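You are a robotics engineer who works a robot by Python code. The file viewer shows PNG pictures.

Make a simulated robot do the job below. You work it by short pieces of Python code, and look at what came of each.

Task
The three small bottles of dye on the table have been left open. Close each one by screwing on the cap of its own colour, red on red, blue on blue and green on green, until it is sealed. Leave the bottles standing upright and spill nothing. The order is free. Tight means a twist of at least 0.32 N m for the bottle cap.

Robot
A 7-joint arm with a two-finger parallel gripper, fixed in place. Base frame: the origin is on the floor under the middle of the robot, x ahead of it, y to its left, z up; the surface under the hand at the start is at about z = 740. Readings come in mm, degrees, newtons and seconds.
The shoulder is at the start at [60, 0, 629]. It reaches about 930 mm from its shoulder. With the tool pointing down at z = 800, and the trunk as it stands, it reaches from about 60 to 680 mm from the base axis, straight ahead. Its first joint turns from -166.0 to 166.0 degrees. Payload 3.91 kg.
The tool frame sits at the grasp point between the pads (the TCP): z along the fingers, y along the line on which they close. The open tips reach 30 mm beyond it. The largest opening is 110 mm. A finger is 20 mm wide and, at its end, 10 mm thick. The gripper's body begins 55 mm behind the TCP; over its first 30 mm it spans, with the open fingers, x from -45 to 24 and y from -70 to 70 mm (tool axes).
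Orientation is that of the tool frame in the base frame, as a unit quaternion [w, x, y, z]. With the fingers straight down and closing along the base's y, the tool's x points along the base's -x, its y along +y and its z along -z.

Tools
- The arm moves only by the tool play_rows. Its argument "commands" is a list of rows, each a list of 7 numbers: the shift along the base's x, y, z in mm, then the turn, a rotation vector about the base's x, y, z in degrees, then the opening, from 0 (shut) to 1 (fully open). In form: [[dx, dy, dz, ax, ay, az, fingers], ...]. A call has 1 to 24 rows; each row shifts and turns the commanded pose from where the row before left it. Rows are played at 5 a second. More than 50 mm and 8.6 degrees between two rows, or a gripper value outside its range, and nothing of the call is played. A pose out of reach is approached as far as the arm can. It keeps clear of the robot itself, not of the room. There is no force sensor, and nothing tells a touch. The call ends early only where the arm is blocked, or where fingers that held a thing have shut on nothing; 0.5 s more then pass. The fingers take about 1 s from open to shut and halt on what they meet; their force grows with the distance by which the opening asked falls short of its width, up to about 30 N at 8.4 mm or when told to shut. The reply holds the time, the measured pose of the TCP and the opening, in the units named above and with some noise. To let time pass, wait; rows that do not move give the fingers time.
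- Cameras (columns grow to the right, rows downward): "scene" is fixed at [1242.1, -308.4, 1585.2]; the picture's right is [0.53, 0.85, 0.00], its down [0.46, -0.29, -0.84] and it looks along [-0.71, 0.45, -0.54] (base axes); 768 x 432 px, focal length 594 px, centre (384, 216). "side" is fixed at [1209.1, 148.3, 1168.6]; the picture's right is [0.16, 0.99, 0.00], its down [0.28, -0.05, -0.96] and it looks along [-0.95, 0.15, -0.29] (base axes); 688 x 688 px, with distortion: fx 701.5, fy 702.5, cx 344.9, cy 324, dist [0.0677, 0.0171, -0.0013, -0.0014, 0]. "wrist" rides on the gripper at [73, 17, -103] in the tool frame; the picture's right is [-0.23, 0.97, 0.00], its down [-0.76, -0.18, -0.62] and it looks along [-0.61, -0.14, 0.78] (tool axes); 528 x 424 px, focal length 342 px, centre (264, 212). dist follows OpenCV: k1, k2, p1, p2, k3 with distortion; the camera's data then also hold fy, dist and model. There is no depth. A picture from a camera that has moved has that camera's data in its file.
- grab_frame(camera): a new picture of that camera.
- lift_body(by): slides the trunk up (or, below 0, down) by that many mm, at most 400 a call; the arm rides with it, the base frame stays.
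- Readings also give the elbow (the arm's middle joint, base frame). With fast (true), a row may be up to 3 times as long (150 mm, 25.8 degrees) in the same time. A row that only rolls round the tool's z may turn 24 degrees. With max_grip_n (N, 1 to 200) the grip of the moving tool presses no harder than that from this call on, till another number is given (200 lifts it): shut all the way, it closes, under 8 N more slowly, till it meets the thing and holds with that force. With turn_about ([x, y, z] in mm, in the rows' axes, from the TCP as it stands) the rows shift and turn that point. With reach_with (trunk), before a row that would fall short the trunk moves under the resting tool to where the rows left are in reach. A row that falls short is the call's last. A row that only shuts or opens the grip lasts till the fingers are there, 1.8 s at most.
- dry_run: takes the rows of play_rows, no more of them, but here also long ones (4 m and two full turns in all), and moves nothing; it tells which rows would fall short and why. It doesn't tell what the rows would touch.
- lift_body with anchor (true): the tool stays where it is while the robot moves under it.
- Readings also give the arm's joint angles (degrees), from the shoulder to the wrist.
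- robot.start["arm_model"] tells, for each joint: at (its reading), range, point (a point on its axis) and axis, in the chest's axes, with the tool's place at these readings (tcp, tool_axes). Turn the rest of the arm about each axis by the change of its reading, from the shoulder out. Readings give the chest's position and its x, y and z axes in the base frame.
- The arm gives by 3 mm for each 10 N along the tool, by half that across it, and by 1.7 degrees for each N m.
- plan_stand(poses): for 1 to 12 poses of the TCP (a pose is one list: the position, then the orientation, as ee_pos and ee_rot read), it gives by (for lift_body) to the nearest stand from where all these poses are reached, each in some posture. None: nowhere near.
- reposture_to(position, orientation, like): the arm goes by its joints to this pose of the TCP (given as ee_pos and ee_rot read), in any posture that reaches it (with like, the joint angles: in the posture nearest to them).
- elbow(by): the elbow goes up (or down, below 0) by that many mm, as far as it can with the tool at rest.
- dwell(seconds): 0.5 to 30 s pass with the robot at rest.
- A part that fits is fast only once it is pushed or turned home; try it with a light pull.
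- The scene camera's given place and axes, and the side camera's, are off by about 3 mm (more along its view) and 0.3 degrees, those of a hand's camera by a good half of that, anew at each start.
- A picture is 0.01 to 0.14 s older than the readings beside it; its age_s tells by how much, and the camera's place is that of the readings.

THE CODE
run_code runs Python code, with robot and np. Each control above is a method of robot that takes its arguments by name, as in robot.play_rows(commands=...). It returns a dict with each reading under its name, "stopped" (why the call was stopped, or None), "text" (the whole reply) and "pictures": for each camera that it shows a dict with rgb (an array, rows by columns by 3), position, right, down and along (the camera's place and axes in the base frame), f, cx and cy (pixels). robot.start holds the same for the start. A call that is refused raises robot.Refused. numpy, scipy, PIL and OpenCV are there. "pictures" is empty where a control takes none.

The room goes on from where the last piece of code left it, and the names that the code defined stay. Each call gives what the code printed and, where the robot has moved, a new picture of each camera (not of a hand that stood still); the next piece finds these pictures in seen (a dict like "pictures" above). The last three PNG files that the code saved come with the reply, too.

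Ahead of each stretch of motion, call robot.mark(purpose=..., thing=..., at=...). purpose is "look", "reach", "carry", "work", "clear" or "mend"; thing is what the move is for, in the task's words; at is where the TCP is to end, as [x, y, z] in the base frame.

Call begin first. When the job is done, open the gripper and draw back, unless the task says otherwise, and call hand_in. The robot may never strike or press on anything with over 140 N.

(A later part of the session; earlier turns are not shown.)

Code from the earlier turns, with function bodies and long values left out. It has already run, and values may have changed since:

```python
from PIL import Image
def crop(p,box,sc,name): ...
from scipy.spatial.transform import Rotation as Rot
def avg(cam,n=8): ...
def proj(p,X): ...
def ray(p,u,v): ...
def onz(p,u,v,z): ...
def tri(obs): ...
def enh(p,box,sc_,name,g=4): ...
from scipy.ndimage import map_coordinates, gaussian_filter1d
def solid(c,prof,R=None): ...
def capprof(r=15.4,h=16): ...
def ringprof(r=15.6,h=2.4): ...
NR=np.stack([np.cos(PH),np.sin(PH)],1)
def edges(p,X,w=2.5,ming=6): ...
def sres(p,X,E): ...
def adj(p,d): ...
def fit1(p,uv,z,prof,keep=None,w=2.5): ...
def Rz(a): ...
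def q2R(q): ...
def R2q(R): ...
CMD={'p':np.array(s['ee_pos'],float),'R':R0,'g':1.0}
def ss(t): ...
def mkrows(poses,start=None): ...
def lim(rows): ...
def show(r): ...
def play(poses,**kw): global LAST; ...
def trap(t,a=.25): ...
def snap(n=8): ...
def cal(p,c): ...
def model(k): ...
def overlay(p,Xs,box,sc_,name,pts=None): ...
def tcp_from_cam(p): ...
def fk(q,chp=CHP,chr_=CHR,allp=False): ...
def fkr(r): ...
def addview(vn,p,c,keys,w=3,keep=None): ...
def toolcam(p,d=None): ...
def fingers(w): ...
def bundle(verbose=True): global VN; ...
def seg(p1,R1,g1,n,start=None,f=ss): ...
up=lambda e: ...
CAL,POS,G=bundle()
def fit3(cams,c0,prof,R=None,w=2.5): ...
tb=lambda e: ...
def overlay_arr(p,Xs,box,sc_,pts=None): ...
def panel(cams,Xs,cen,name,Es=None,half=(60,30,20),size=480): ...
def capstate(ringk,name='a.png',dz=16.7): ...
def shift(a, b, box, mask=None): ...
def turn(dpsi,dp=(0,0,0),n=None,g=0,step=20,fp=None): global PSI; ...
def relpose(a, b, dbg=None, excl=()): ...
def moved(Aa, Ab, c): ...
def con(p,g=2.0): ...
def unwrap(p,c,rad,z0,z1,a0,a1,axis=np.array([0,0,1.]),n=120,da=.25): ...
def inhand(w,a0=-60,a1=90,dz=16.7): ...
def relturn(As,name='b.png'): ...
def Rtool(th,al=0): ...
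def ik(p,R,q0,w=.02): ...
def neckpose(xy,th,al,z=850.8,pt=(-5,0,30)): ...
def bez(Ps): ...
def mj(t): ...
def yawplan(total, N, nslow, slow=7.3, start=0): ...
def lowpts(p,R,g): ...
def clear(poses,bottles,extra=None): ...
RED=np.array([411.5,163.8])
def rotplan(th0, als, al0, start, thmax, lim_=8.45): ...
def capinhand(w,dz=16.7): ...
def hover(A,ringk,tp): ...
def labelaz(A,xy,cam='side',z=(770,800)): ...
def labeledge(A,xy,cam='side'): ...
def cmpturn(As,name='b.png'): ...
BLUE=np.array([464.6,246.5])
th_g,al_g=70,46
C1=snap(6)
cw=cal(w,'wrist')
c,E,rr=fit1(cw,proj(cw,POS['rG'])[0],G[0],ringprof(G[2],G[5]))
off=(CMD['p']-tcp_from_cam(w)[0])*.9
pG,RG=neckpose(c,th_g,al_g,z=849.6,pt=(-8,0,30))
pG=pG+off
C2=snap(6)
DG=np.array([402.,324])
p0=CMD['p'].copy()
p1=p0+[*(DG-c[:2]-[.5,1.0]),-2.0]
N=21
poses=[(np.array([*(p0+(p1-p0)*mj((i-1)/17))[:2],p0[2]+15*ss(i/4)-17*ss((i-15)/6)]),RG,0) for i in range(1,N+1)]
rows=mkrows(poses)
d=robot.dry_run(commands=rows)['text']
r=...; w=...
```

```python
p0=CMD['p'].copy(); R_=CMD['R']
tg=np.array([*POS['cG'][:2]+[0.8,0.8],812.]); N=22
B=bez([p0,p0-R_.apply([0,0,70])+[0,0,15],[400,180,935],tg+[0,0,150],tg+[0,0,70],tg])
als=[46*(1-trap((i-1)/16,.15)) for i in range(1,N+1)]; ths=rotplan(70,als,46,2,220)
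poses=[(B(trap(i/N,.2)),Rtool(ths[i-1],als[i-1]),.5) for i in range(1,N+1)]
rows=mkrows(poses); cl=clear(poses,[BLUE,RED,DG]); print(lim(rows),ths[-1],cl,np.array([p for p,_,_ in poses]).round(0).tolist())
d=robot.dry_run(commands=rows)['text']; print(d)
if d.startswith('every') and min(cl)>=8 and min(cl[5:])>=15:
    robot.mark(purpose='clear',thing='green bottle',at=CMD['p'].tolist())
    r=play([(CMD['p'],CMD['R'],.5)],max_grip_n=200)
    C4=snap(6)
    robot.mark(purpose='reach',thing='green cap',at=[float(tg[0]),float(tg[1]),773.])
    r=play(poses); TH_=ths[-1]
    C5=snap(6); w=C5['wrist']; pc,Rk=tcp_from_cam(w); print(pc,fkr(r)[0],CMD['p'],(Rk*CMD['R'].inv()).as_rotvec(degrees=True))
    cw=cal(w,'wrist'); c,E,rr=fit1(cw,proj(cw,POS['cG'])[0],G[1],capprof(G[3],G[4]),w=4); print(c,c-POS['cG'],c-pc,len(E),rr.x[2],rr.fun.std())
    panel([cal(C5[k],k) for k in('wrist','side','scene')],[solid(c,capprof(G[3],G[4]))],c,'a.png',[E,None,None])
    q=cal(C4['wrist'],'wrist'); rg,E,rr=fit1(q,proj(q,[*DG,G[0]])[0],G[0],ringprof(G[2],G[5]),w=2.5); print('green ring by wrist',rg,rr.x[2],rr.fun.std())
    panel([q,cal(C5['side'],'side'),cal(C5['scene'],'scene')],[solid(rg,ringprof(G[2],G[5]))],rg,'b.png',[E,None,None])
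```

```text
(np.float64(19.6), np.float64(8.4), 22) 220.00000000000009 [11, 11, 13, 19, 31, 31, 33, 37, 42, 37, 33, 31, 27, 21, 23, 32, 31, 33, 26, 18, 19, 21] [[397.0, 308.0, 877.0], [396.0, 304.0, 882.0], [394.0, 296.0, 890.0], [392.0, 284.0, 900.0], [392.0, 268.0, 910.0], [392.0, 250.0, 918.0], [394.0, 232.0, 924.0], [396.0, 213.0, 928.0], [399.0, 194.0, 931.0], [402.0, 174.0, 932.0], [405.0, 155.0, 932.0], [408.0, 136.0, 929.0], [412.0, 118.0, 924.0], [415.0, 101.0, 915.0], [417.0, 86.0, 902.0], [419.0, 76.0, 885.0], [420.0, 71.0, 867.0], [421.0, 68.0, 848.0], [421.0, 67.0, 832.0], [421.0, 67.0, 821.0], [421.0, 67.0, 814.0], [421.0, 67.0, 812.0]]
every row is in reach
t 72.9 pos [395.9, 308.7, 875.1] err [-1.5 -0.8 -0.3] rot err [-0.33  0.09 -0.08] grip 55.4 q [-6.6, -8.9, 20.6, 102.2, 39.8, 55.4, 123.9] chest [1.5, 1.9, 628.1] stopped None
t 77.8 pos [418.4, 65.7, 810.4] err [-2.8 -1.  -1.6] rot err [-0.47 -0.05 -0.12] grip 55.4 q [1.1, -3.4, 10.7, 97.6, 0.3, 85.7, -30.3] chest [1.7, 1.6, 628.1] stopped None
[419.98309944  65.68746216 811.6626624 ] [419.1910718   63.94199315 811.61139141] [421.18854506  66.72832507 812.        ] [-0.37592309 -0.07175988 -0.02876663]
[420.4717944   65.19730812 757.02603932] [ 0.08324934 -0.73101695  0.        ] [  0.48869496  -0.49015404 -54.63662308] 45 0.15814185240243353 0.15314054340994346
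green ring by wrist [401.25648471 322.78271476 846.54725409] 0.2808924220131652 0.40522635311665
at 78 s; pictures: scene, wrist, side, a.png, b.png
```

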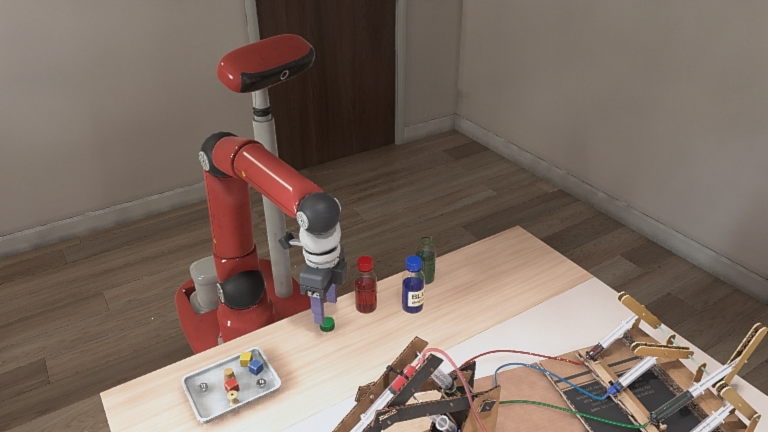

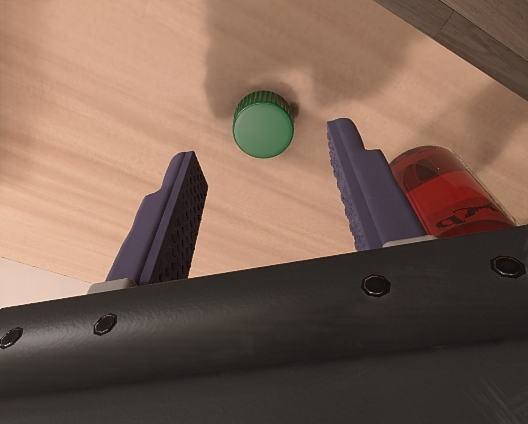

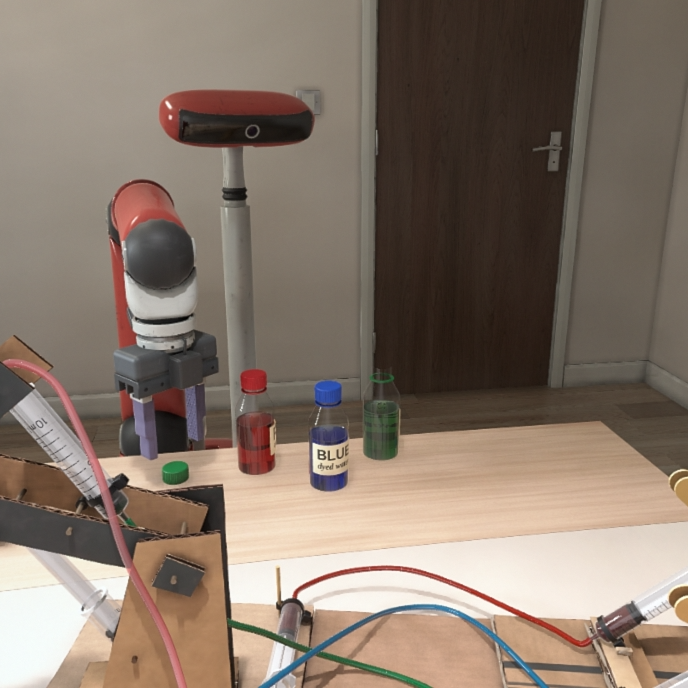

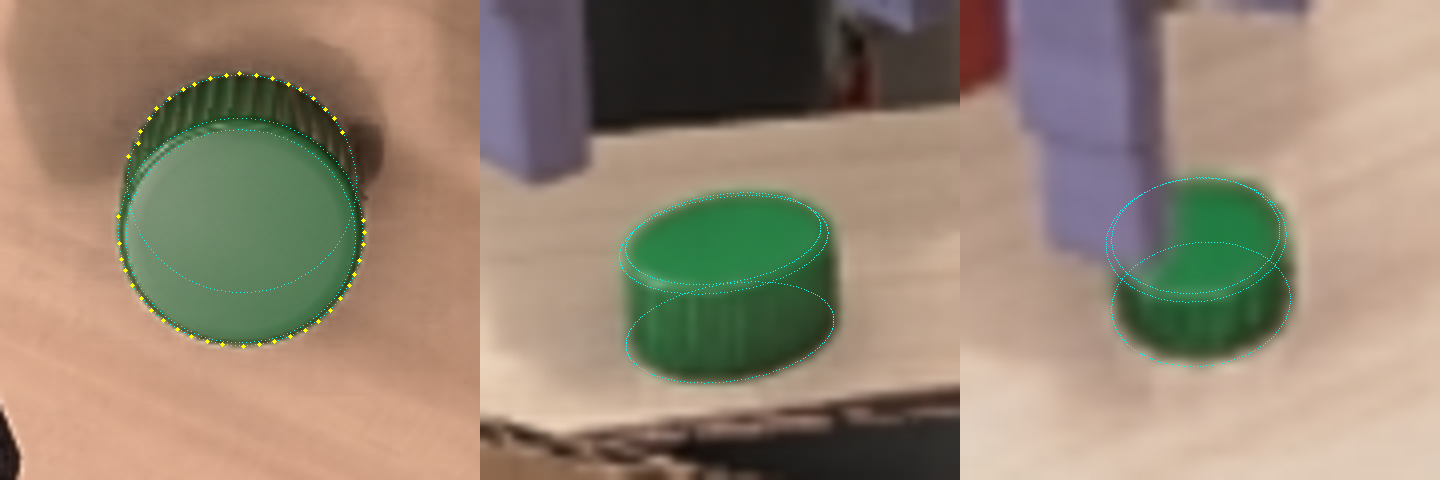

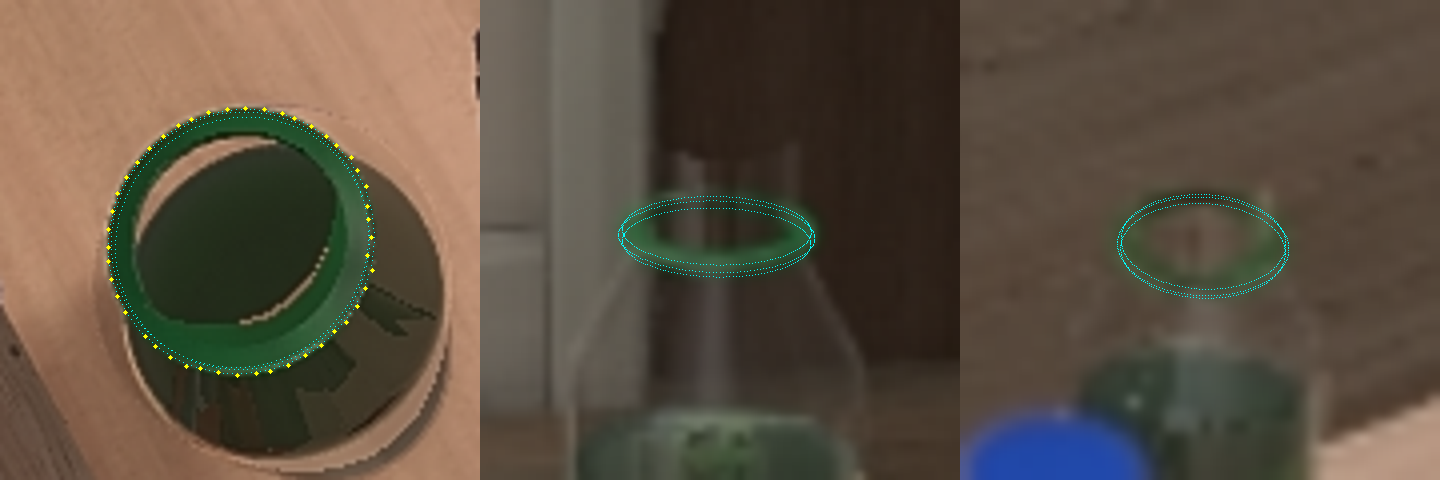

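```python
pg=np.array([*(CMD['p'][:2]+[0.5,-0.4]),774.3]); TH_=243.; Rg=Rot.from_rotvec([.25,0,0],degrees=True)*Rtool(TH_)
robot.mark(purpose='reach',thing='green cap',at=pg.tolist())
poses=seg(pg,Rg,0.40,5); poses+=[(pg,Rg,0.40),(pg,Rg,0.0)]
print(clear(poses,[RED]))
r=play(poses)
C6=snap(8); w=C6['wrist']; pc,Rk=tcp_from_cam(w); print(pc,fkr(r)[0],(Rk*CMD['R'].inv()).as_rotvec(degrees=True))
tp,im=capinhand(w); print('green',tp); im.save('a.png')
cs,cc=cal(C6['side'],'side'),cal(C6['scene'],'scene')
for p in(cs,cc):
    rg,E,rr=fit1(p,proj(p,[398.5,323,G[0]])[0],G[0],ringprof(G[2],G[5]),w=1.5); print(rg,rr.x[2],rr.fun.std(),len(E))
panel([cs,cs,cc],[solid([398.5,323.2,G[0]],ringprof(G[2],G[5])),solid([398.5,323.2,744.5],[(22,0)])],[398.5,323,830],'b.png',half=(80,30,20))
```

```text
[22, 27, 27, 28, 28, 28, 28]
t 80.5 pos [419.5, 65.2, 775.5] err [-2.2 -1.1  1.2] rot err [-0.25  0.   -0.07] grip 29.5 q [0.3, -3.1, 9.7, 103.3, 0.8, 79.7, -53.8] chest [1.6, 1.6, 628.2] stopped None
[419.48576202  65.5673729  775.98798109] [420.40896483  63.9743444  775.37625979] [-0.12114349 -0.065061    0.01749661]
green [1.37114137 0.2890601 ]
[399.12256021 323.67692769 846.54725409] -0.09669338024092808 0.4669441315534704 45
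[399.66108091 322.62370196 846.54725409] 0.07814136381125592 0.4751955065385758 40
at 81 s; pictures: scene, wrist, side, a.png, b.png
```

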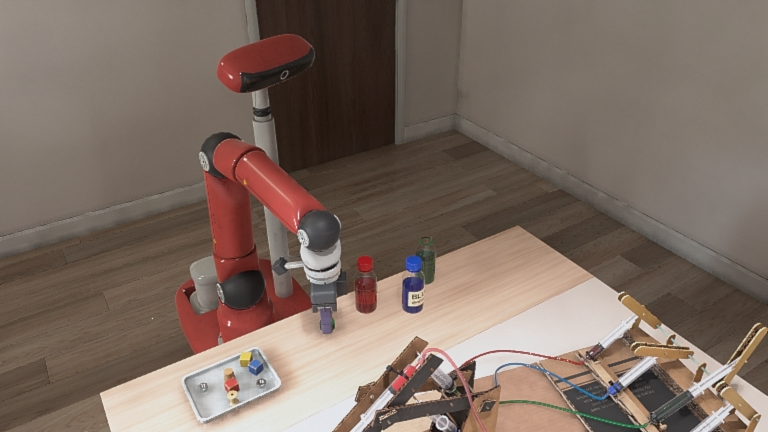

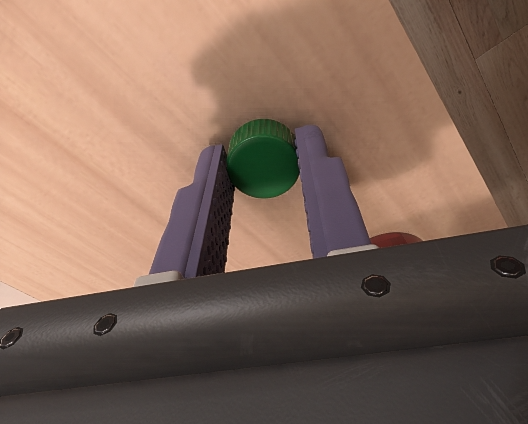

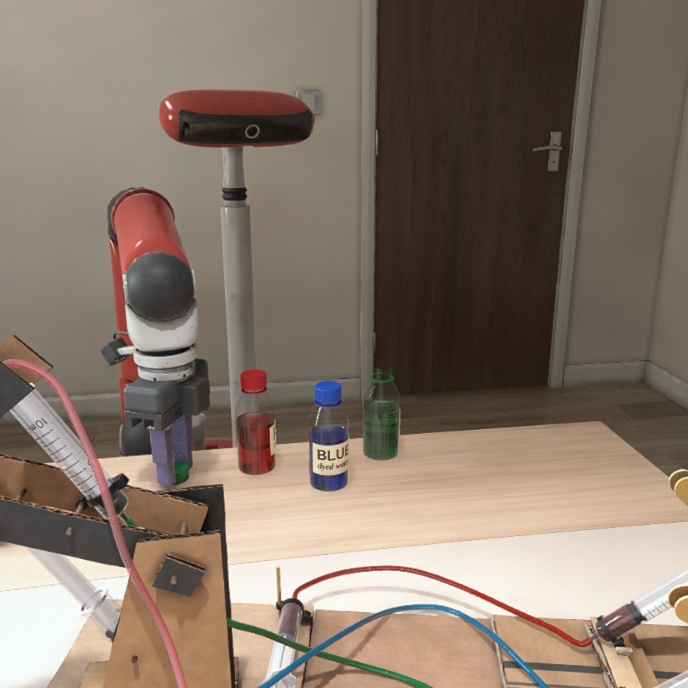

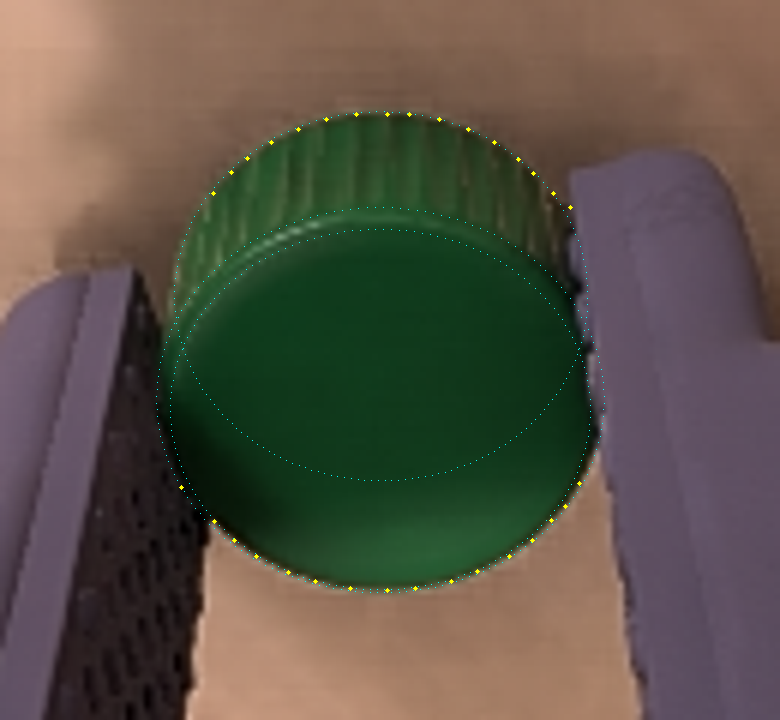

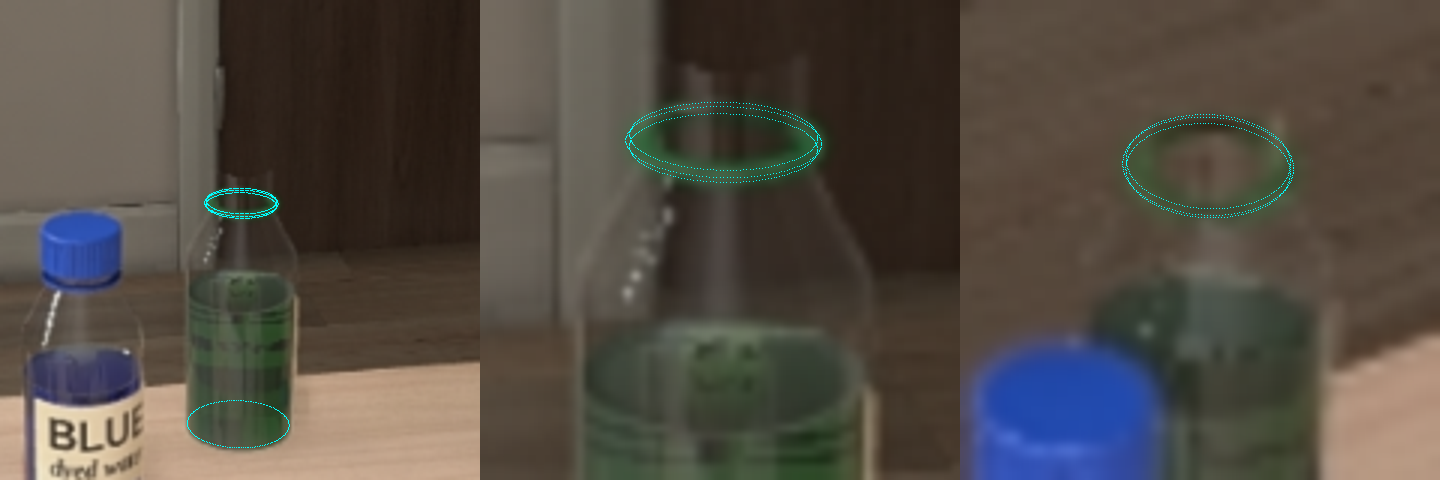

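```python
POS['rG']=np.array([399.8,323.2,G[0]]); DZ=18.2
moved(C5,C6,POS['rG'])
p0=CMD['p'].copy(); tg=np.array([*(POS['rG'][:2]+[1.4,.8]),907.]); N=20
B=bez([p0,p0+[0,0,120],p0+[-2,10,190],tg+[4,-60,30],tg+[0,-6,22],tg]); ths=rotplan(TH_,[0]*N,0,2,386)
poses=[(B(trap(i/N,.22)),Rot.from_rotvec([.25*(1-i/N),0,0],degrees=True)*Rtool(ths[i-1]),0) for i in range(1,N+1)]
CAPPTS=solid([0,0,34],[(15.2,0)])[::10]
rows=mkrows(poses); cl=clear(poses,[BLUE,RED],CAPPTS); cl2=clear(poses,[POS['rG'][:2]],CAPPTS); print(lim(rows),ths[-1],cl,cl2,np.array([p for p,_,_ in poses]).round(0).tolist())
d=robot.dry_run(commands=rows)['text']; print(d)
def hover(A,ringk,tp,dz,w=2.5):
    cw,cs,cc=[cal(A[k],k) for k in('wrist','side','scene')]; pc,Rk=tcp_from_cam(A['wrist'])
    print('tcp',pc.round(2),'cmd',CMD['p'].round(2),'rot err',(Rk*CMD['R'].inv()).as_rotvec(degrees=True).round(2),'in hand',tp)
    rg,E,rr=fit1(cw,proj(cw,POS[ringk])[0],G[0],ringprof(G[2],G[5]),keep=up,w=w)
    c=pc+Rk.apply([*tp,dz]); print('wrist: ring',rg.round(2),'cap',c.round(2),'ring-cap',(rg-c).round(2),rr.x[2].round(2),rr.fun.std().round(2))
    c2,E3,rr=fit3([(cw,tb),(cs,lambda e:abs(NR[e[0]][1])>.5)],c,capprof(G[3],G[4]),w=2); print('cap with side',c2.round(2))
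    panel([cw,cs,cc],[solid(c,capprof(G[3],G[4])),solid(rg,ringprof(G[2],G[5]))],c-[0,0,25],'a.png',[E,E3[1],None])
    return rg-c
if d.startswith('every') and min(cl)>=12 and min(cl2)>=5:
    robot.mark(purpose='carry',thing='green cap',at=[float(tg[0]),float(tg[1]),888.5])
    r=play(poses); TH_=ths[-1]; print(r['text'])
    C7=snap(8); dd=hover(C7,'rG',capinhand(C7['wrist'],DZ)[0],DZ)
```

```text
foot [0. 0.] side only [0. 0.] [ 0. -0.  0. -0.]
ring [0.   0.09] side only [0.02 0.1 ] [ 0.08 -0.    0.01 -0.  ]
(np.float64(23.9), np.float64(8.5), 20) 385.2416666666667 [28, 28, 32, 33, 43, 48, 41, 30, 18, 24, 29, 32, 38, 42, 43, 49, 51, 55, 58, 58] [185, 185, 187, 188, 192, 194, 189, 181, 166, 144, 120, 97, 74, 54, 38, 26, 21, 14, 9, 6] [[422.0, 66.0, 777.0], [422.0, 66.0, 785.0], [422.0, 67.0, 799.0], [422.0, 68.0, 818.0], [421.0, 71.0, 841.0], [421.0, 77.0, 864.0], [420.0, 88.0, 885.0], [418.0, 104.0, 903.0], [417.0, 124.0, 916.0], [415.0, 146.0, 925.0], [413.0, 169.0, 930.0], [411.0, 193.0, 933.0], [409.0, 217.0, 934.0], [407.0, 240.0, 933.0], [405.0, 264.0, 931.0], [404.0, 287.0, 927.0], [402.0, 305.0, 922.0], [402.0, 318.0, 915.0], [401.0, 323.0, 910.0], [401.0, 324.0, 907.0]]
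every row is in reach
t 85.0 pos [400.8, 322.5, 905.2] err [-0.4 -1.5 -1.8] rot err [-0.03  0.11 -0.17] grip 29.5 q [-19.6, 19.8, 38.5, 55.9, -12.8, 107.8, -152.7] chest [0.2, 1.6, 628.0] stopped None
time_s: 85.0
ee_pos: [400.8, 322.5, 905.2]
ee_rot: [0.0, 0.976, 0.217, -0.001]
grip_width: 29.5
joint angles: [-19.6, 19.8, 38.5, 55.9, -12.8, 107.8, -152.7]
elbow: [197.9, 72.8, 974.7]
joints allow a turn about the tool's z of: [340.0, -20.0]
trunk travel left (down, up): [-184.0, 6.0]
chest position: [0.2, 1.6, 628.0]
chest axes: [[1.0, 0.0, -0.0015], [0.0, 1.0, -0.0026], [0.0015, 0.0026, 1.0]]
tcp [398.48 323.06 904.67] cmd [401.2 324.  907. ] rot err [-0.12  0.04 -0.26] in hand [0.70835056 0.11112915]
wrist: ring [400.24 323.99 846.55] cap [399.16 323.22 886.47] ring-cap [  1.08   0.77 -39.92] -0.26 0.22
cap with side [399.23 323.19 886.56]
at 85 s; pictures: scene, wrist, side, a.png
```

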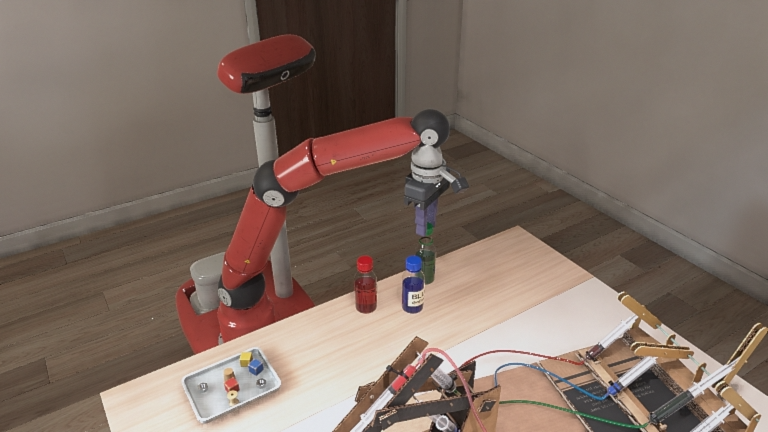

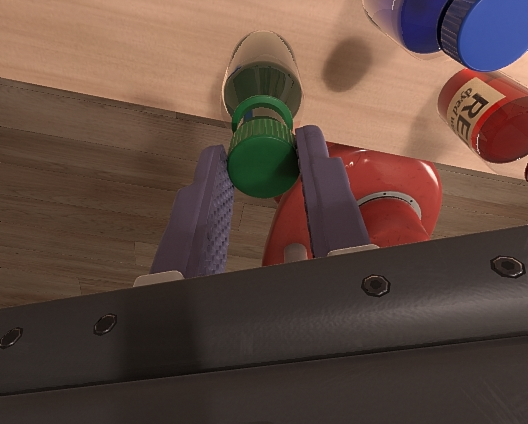

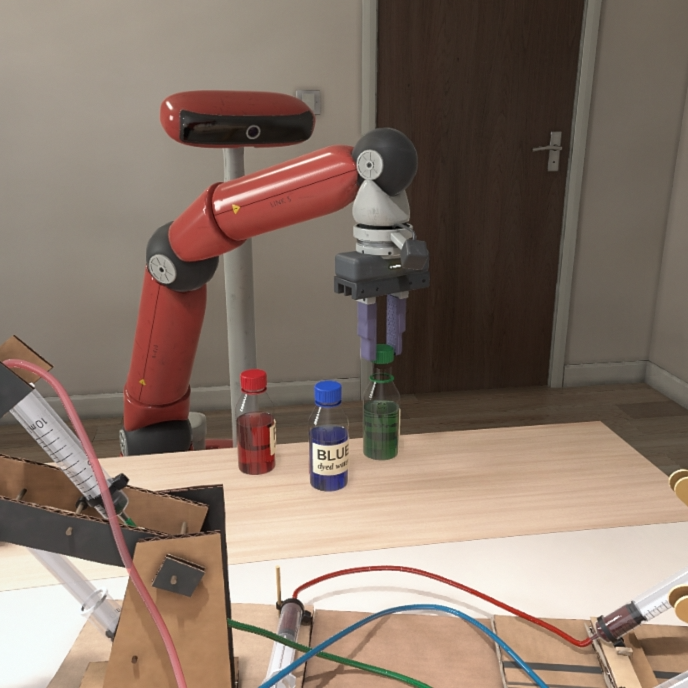

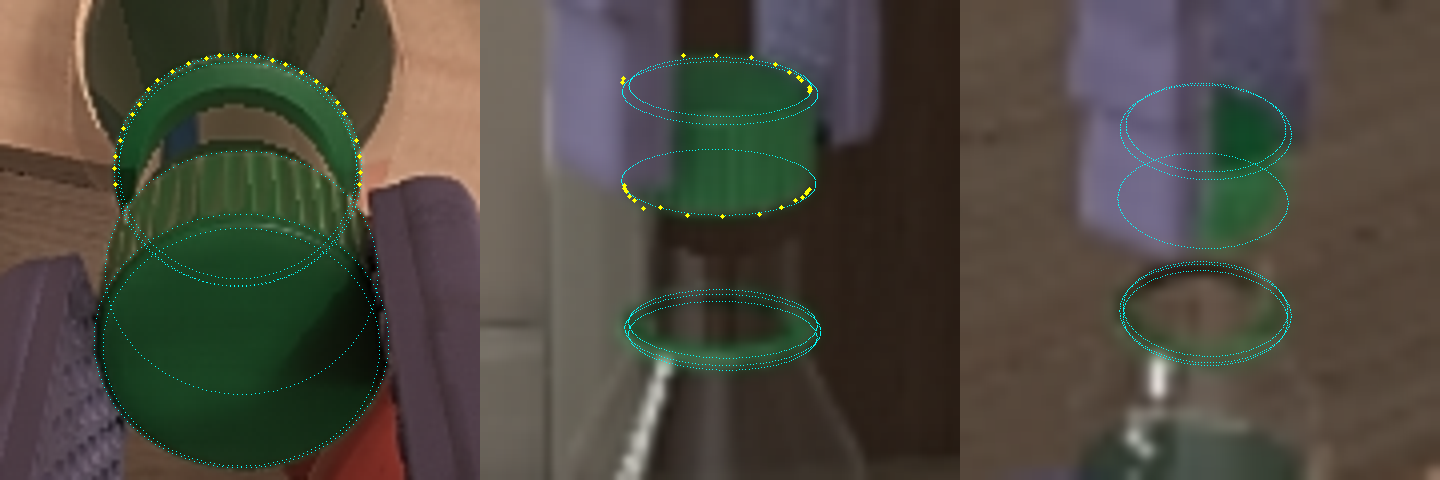

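```python
POS['rG']=np.array([400.1,323.7,G[0]])
xyG=CMD['p'][:2]+[1.2,0.8]; TH_=391.
poses=seg([*xyG,902],Rtool(TH_),0,2,f=lambda t:t)
poses+=seg([*xyG,886],Rtool(TH_),0,5,start=poses[-1],f=lambda t:np.sin(t*np.pi/2))
for i in(-2,-1): poses[i]=(poses[i][0]+[.6,.4,0],)+poses[i][1:]
robot.mark(purpose='carry',thing='green cap',at=[*map(float,xyG),888.5])
r=play(poses); print(r['chest axes'])
C8=capstate('rG',dz=DZ); moved(C7,C8,POS['rG'])
a=np.hstack([overlay_arr(A['side'],[],(347,330,417,470),6) for A in(C7,C8)]); Image.fromarray(np.clip(a*1.4,0,255).astype(np.uint8)).save('b.png')
```

```text
t 86.5 pos [401.0, 322.7, 888.6] err [-2.  -2.5  2.6] rot err [-0.25  0.05 -0.15] grip 29.5 q [-17.7, 19.1, 39.5, 60.3, -12.4, 104.4, -158.4] chest [-0.2, 1.2, 628.2] stopped None
[[1.0, 0.0, -0.0007], [0.0, 1.0, -0.0019], [0.0007, 0.0019, 1.0]]
cam tcp [401.62 324.26 889.4 ] fk [399.61 321.95 889.75] cmd [403.  325.2 886. ] rot err cam [-0.13  0.05 -0.18] fk [ 0.   -0.02 -0.11]
cap top by tcp [401.6  324.22 871.2 ]
foot [ 0.42 -0.28] side only [ 0.51 -0.31] [-0.15  0.2   0.    0.1 ]
ring [ 1.11 -0.71] side only [ 1.71 -0.65] [-0.22  0.52 -0.25  0.36]
at 87 s; pictures: scene, wrist, side, a.png, b.png
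```

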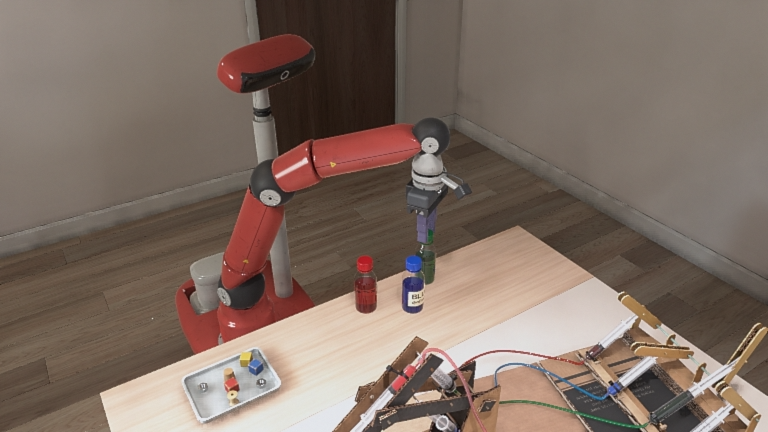

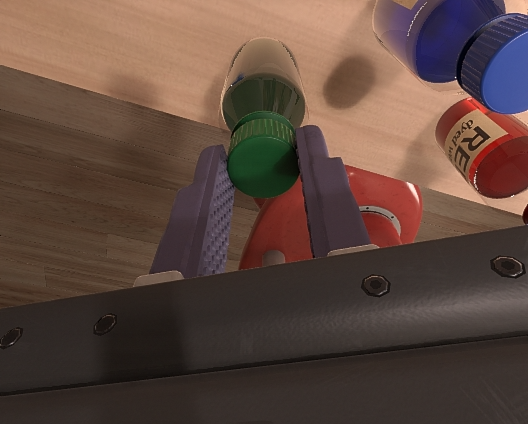

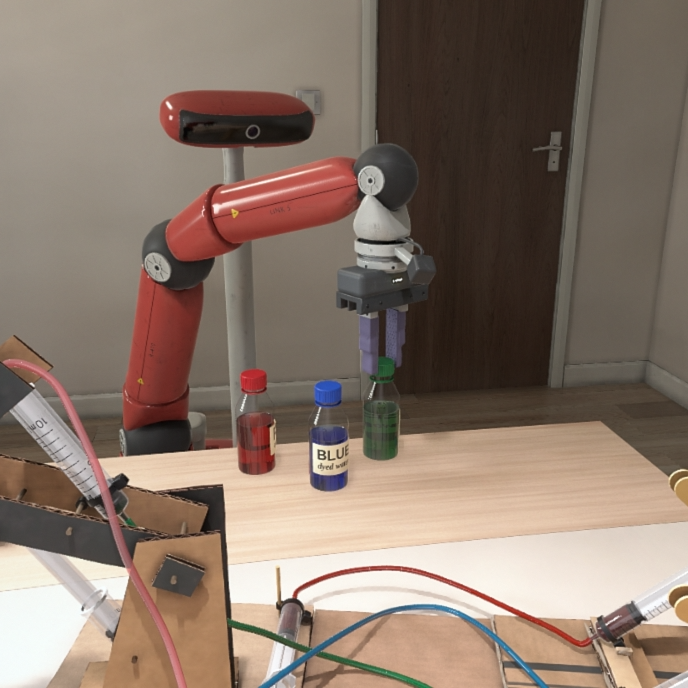

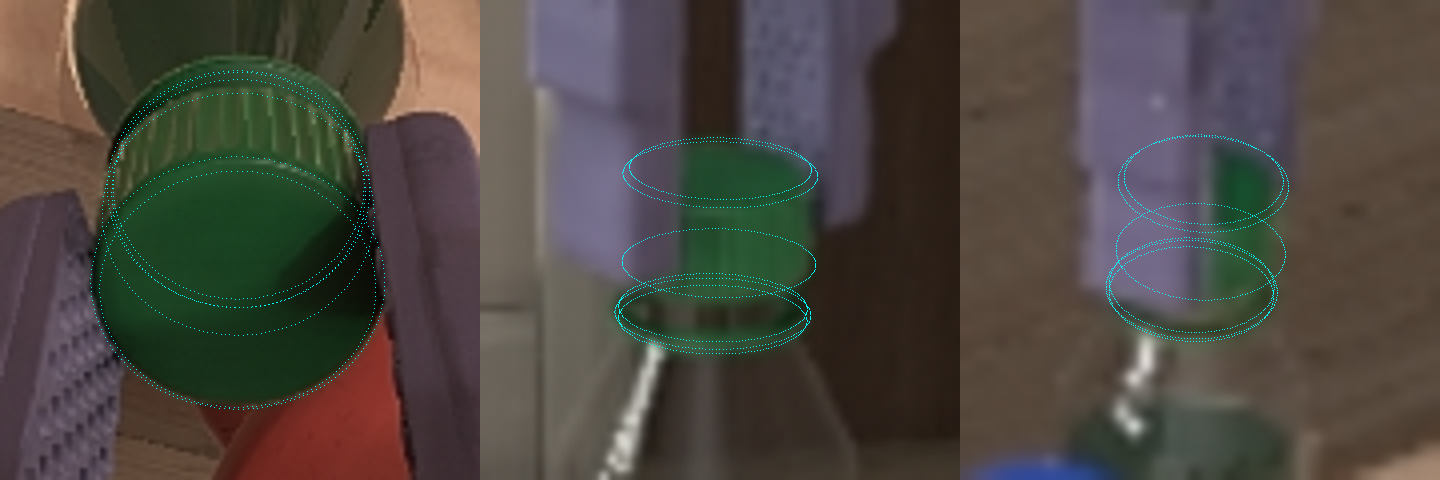

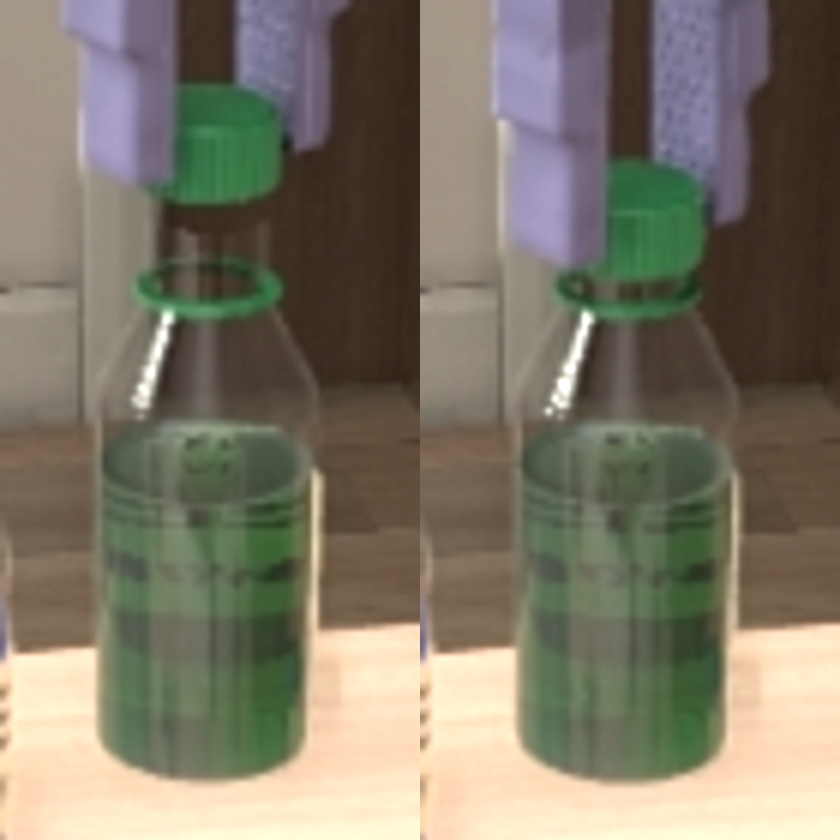

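```python
ECC=np.array([0.6,0,0])
def ecc(poses):
    e0=CMD['R'].apply(ECC); return [(p+e0-R.apply(ECC),R,g) for p,R,g in poses]
poses=ecc(turn(-230,(0,0.2,-2.6),step=19.5)); print(lim(mkrows(poses)))
robot.mark(purpose='work',thing='green cap',at=[*map(float,xyG),886.])
r=play(poses); TH_-=230; print(r['chest axes'])
C9=capstate('rG',dz=DZ); moved(C8,C9,[400.6,323.4])
a=np.hstack([overlay_arr(A['side'],[],(347,330,417,470),6) for A in(C8,C9)]); Image.fromarray(np.clip(a*1.4,0,255).astype(np.uint8)).save('c.png')
def cmpturn(As,name='b.png'):
    ims=[]
    for A,dz in As:
        ft,tp,lab,rib=inhand(A['wrist'],dz=dz)
        rb=np.log(np.maximum(rib.mean((0,2)),1)); rb=rb-gaussian_filter1d(rb,25); an=np.arange(-60,90,.25); wn=np.exp(-((an-13)/35)**2)
        print('foot',ft.round(2),'top',tp.round(2),'rib phase',round(-np.degrees(np.angle((rb*wn*np.exp(-40j*np.radians(an))).sum()))/40,2))
        ims+=[lab,rib*1.6]
    Image.fromarray(np.clip(np.vstack(ims),0,255).astype(np.uint8)).resize((1200,180*len(As))).save(name)
cmpturn([(C8,DZ),(C9,DZ)])
print(labeledge(C8,np.array([400.6,323.4])),labeledge(C9,np.array([400.6,323.4])))
```

```text
(np.float64(0.3), np.float64(19.2), 13)
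t 89.6 pos [403.7, 324.7, 886.7] err [-0.4 -0.8  3.3] rot err [ 0.11 -0.02 -0.  ] grip 29.5 q [-39.1, 16.3, 6.1, 60.7, -1.6, 102.8, 63.6] chest [-0.2, 1.7, 628.1] stopped None
[[1.0, 0.0, -0.0007], [0.0, 1.0, -0.0026], [0.0007, 0.0026, 1.0]]
cam tcp [402.39 325.88 886.4 ] fk [401.11 323.5  887.26] cmd [404.08 325.51 883.4 ] rot err cam [ 0.23 -0.05  0.01] fk [ 0.26 -0.11  0.  ]
cap top by tcp [402.4  325.95 868.2 ]
foot [1.21 1.83] side only [2.14 2.33] [2.1  0.63 0.01 0.24]
ring [1.87 1.9 ] side only [2.22 1.85] [1.81 0.55 1.17 0.07]
foot [ 0.37 -0.27] top [0.64 0.17] rib phase -0.88
foot [0.05 1.21] top [0.48 0.17] rib phase 2.37
(np.float64(50.7), np.float64(1.6), np.float64(-10.6), np.float64(-1.0)) (np.float64(-0.3), np.float64(0.9), np.float64(-4.6), np.float64(-1.3))
at 90 s; pictures: scene, wrist, side, a.png, c.png, b.png
```

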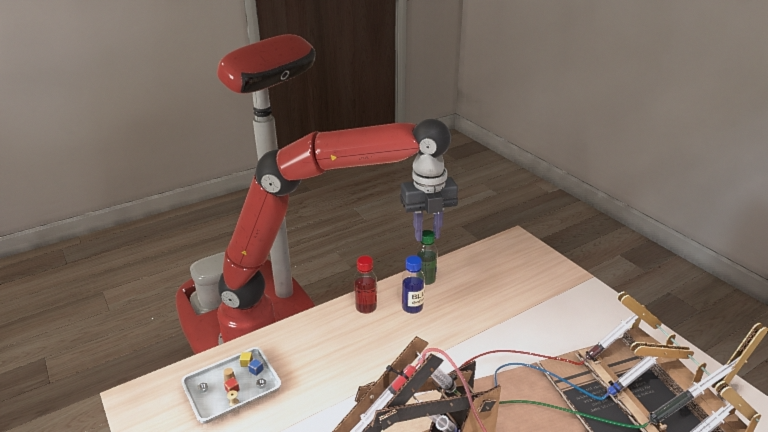

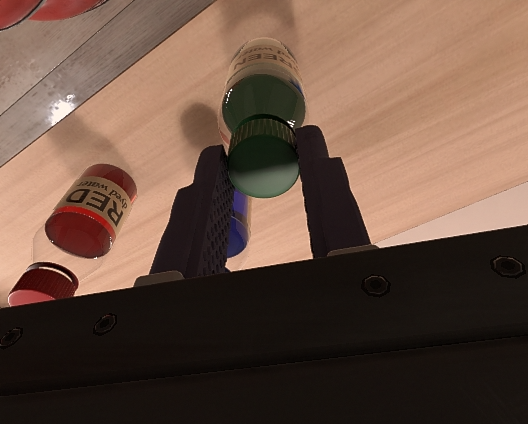

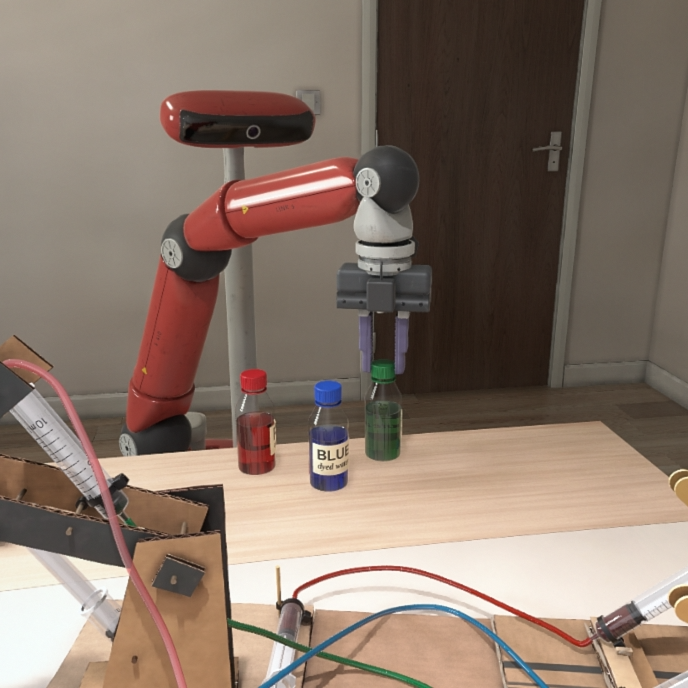

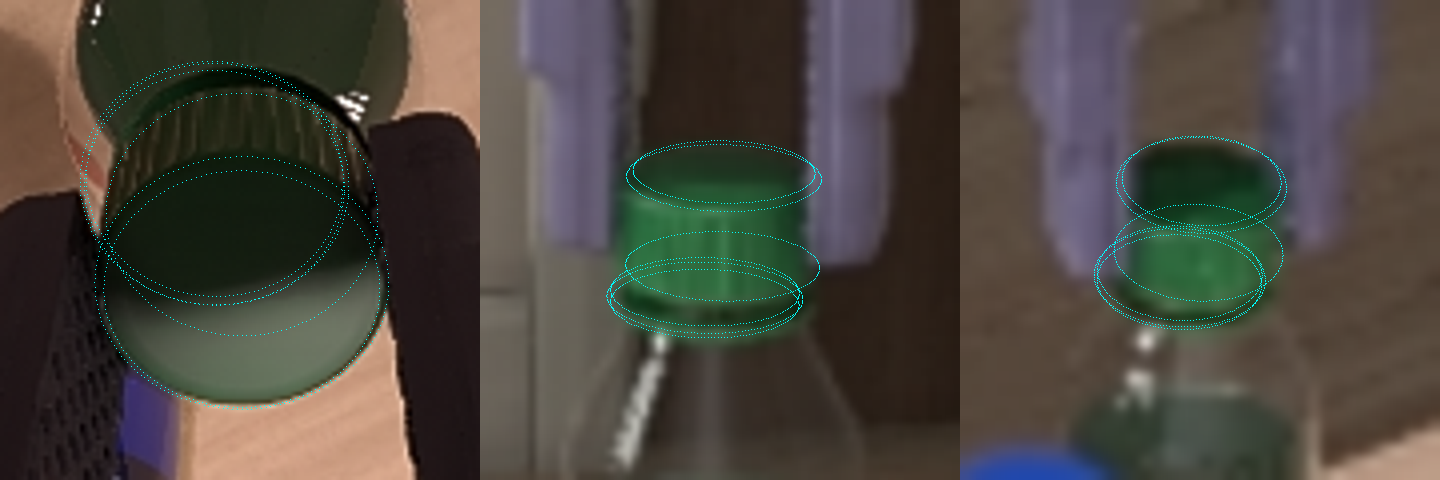

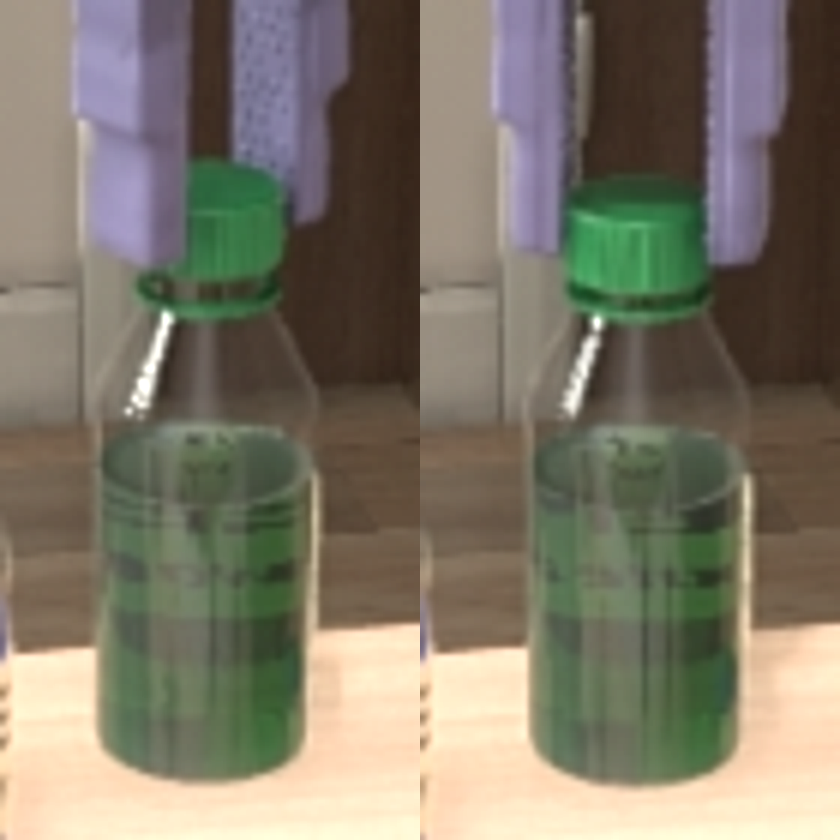

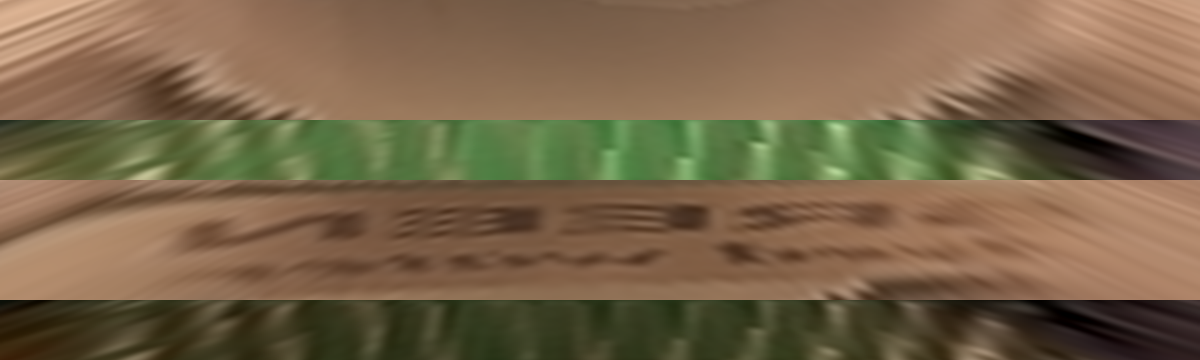

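```python
robot.mark(purpose='work',thing='green cap',at=[402.,325.,885.])
p2=CMD['p']+[2.6,2.8,-14.4]; R1=CMD['R']
poses=seg(p2,R1,0,3)
poses+=[(p2,R1*Rz(a),0) for a in(6,17,28,38,47,55,62,68,70,70)]
r=play(ecc(poses)); TH_-=70; print(r['chest axes'])
C10=capstate('rG',dz=DZ); moved(C9,C10,[402.4,325.3])
cmpturn([(C9,DZ),(C10,DZ-.4)])
a=np.hstack([overlay_arr(A['side'],[],(347,330,417,470),6) for A in(C9,C10)]); Image.fromarray(np.clip(a*1.4,0,255).astype(np.uint8)).save('c.png')
```

```text
t 92.3 pos [402.3, 325.4, 884.4] err [-3.8 -2.5 15.4] rot err [ 0.33 -0.48  0.62] grip 29.5 q [-45.3, 16.2, -2.8, 61.4, 0.8, 101.9, 131.1] chest [-0.4, 0.7, 628.4] stopped None
[[1.0, -0.0001, 0.0014], [0.0001, 1.0, -0.0004], [-0.0014, 0.0004, 1.0]]
cam tcp [402.09 324.72 883.65] fk [401.59 323.34 885.52] cmd [406.12 327.91 869.  ] rot err cam [ 0.25 -0.49  0.57] fk [ 0.43 -0.52  0.68]
cap top by tcp [402.24 324.8  865.45]
foot [-0.19 -1.35] side only [-0.52 -1.68] [-1.35 -0.09 -0.02 -0.05]
ring [ 1.38 -1.62] side only [ 1.65 -1.6 ] [-0.97  0.55 -0.36  0.54]
foot [0.05 1.21] top [0.48 0.17] rib phase 2.37
foot [-0.63 -0.6 ] top [-0.4  -0.02] rib phase 0.35
at 92 s; pictures: scene, wrist, side, a.png, b.png, c.png
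```

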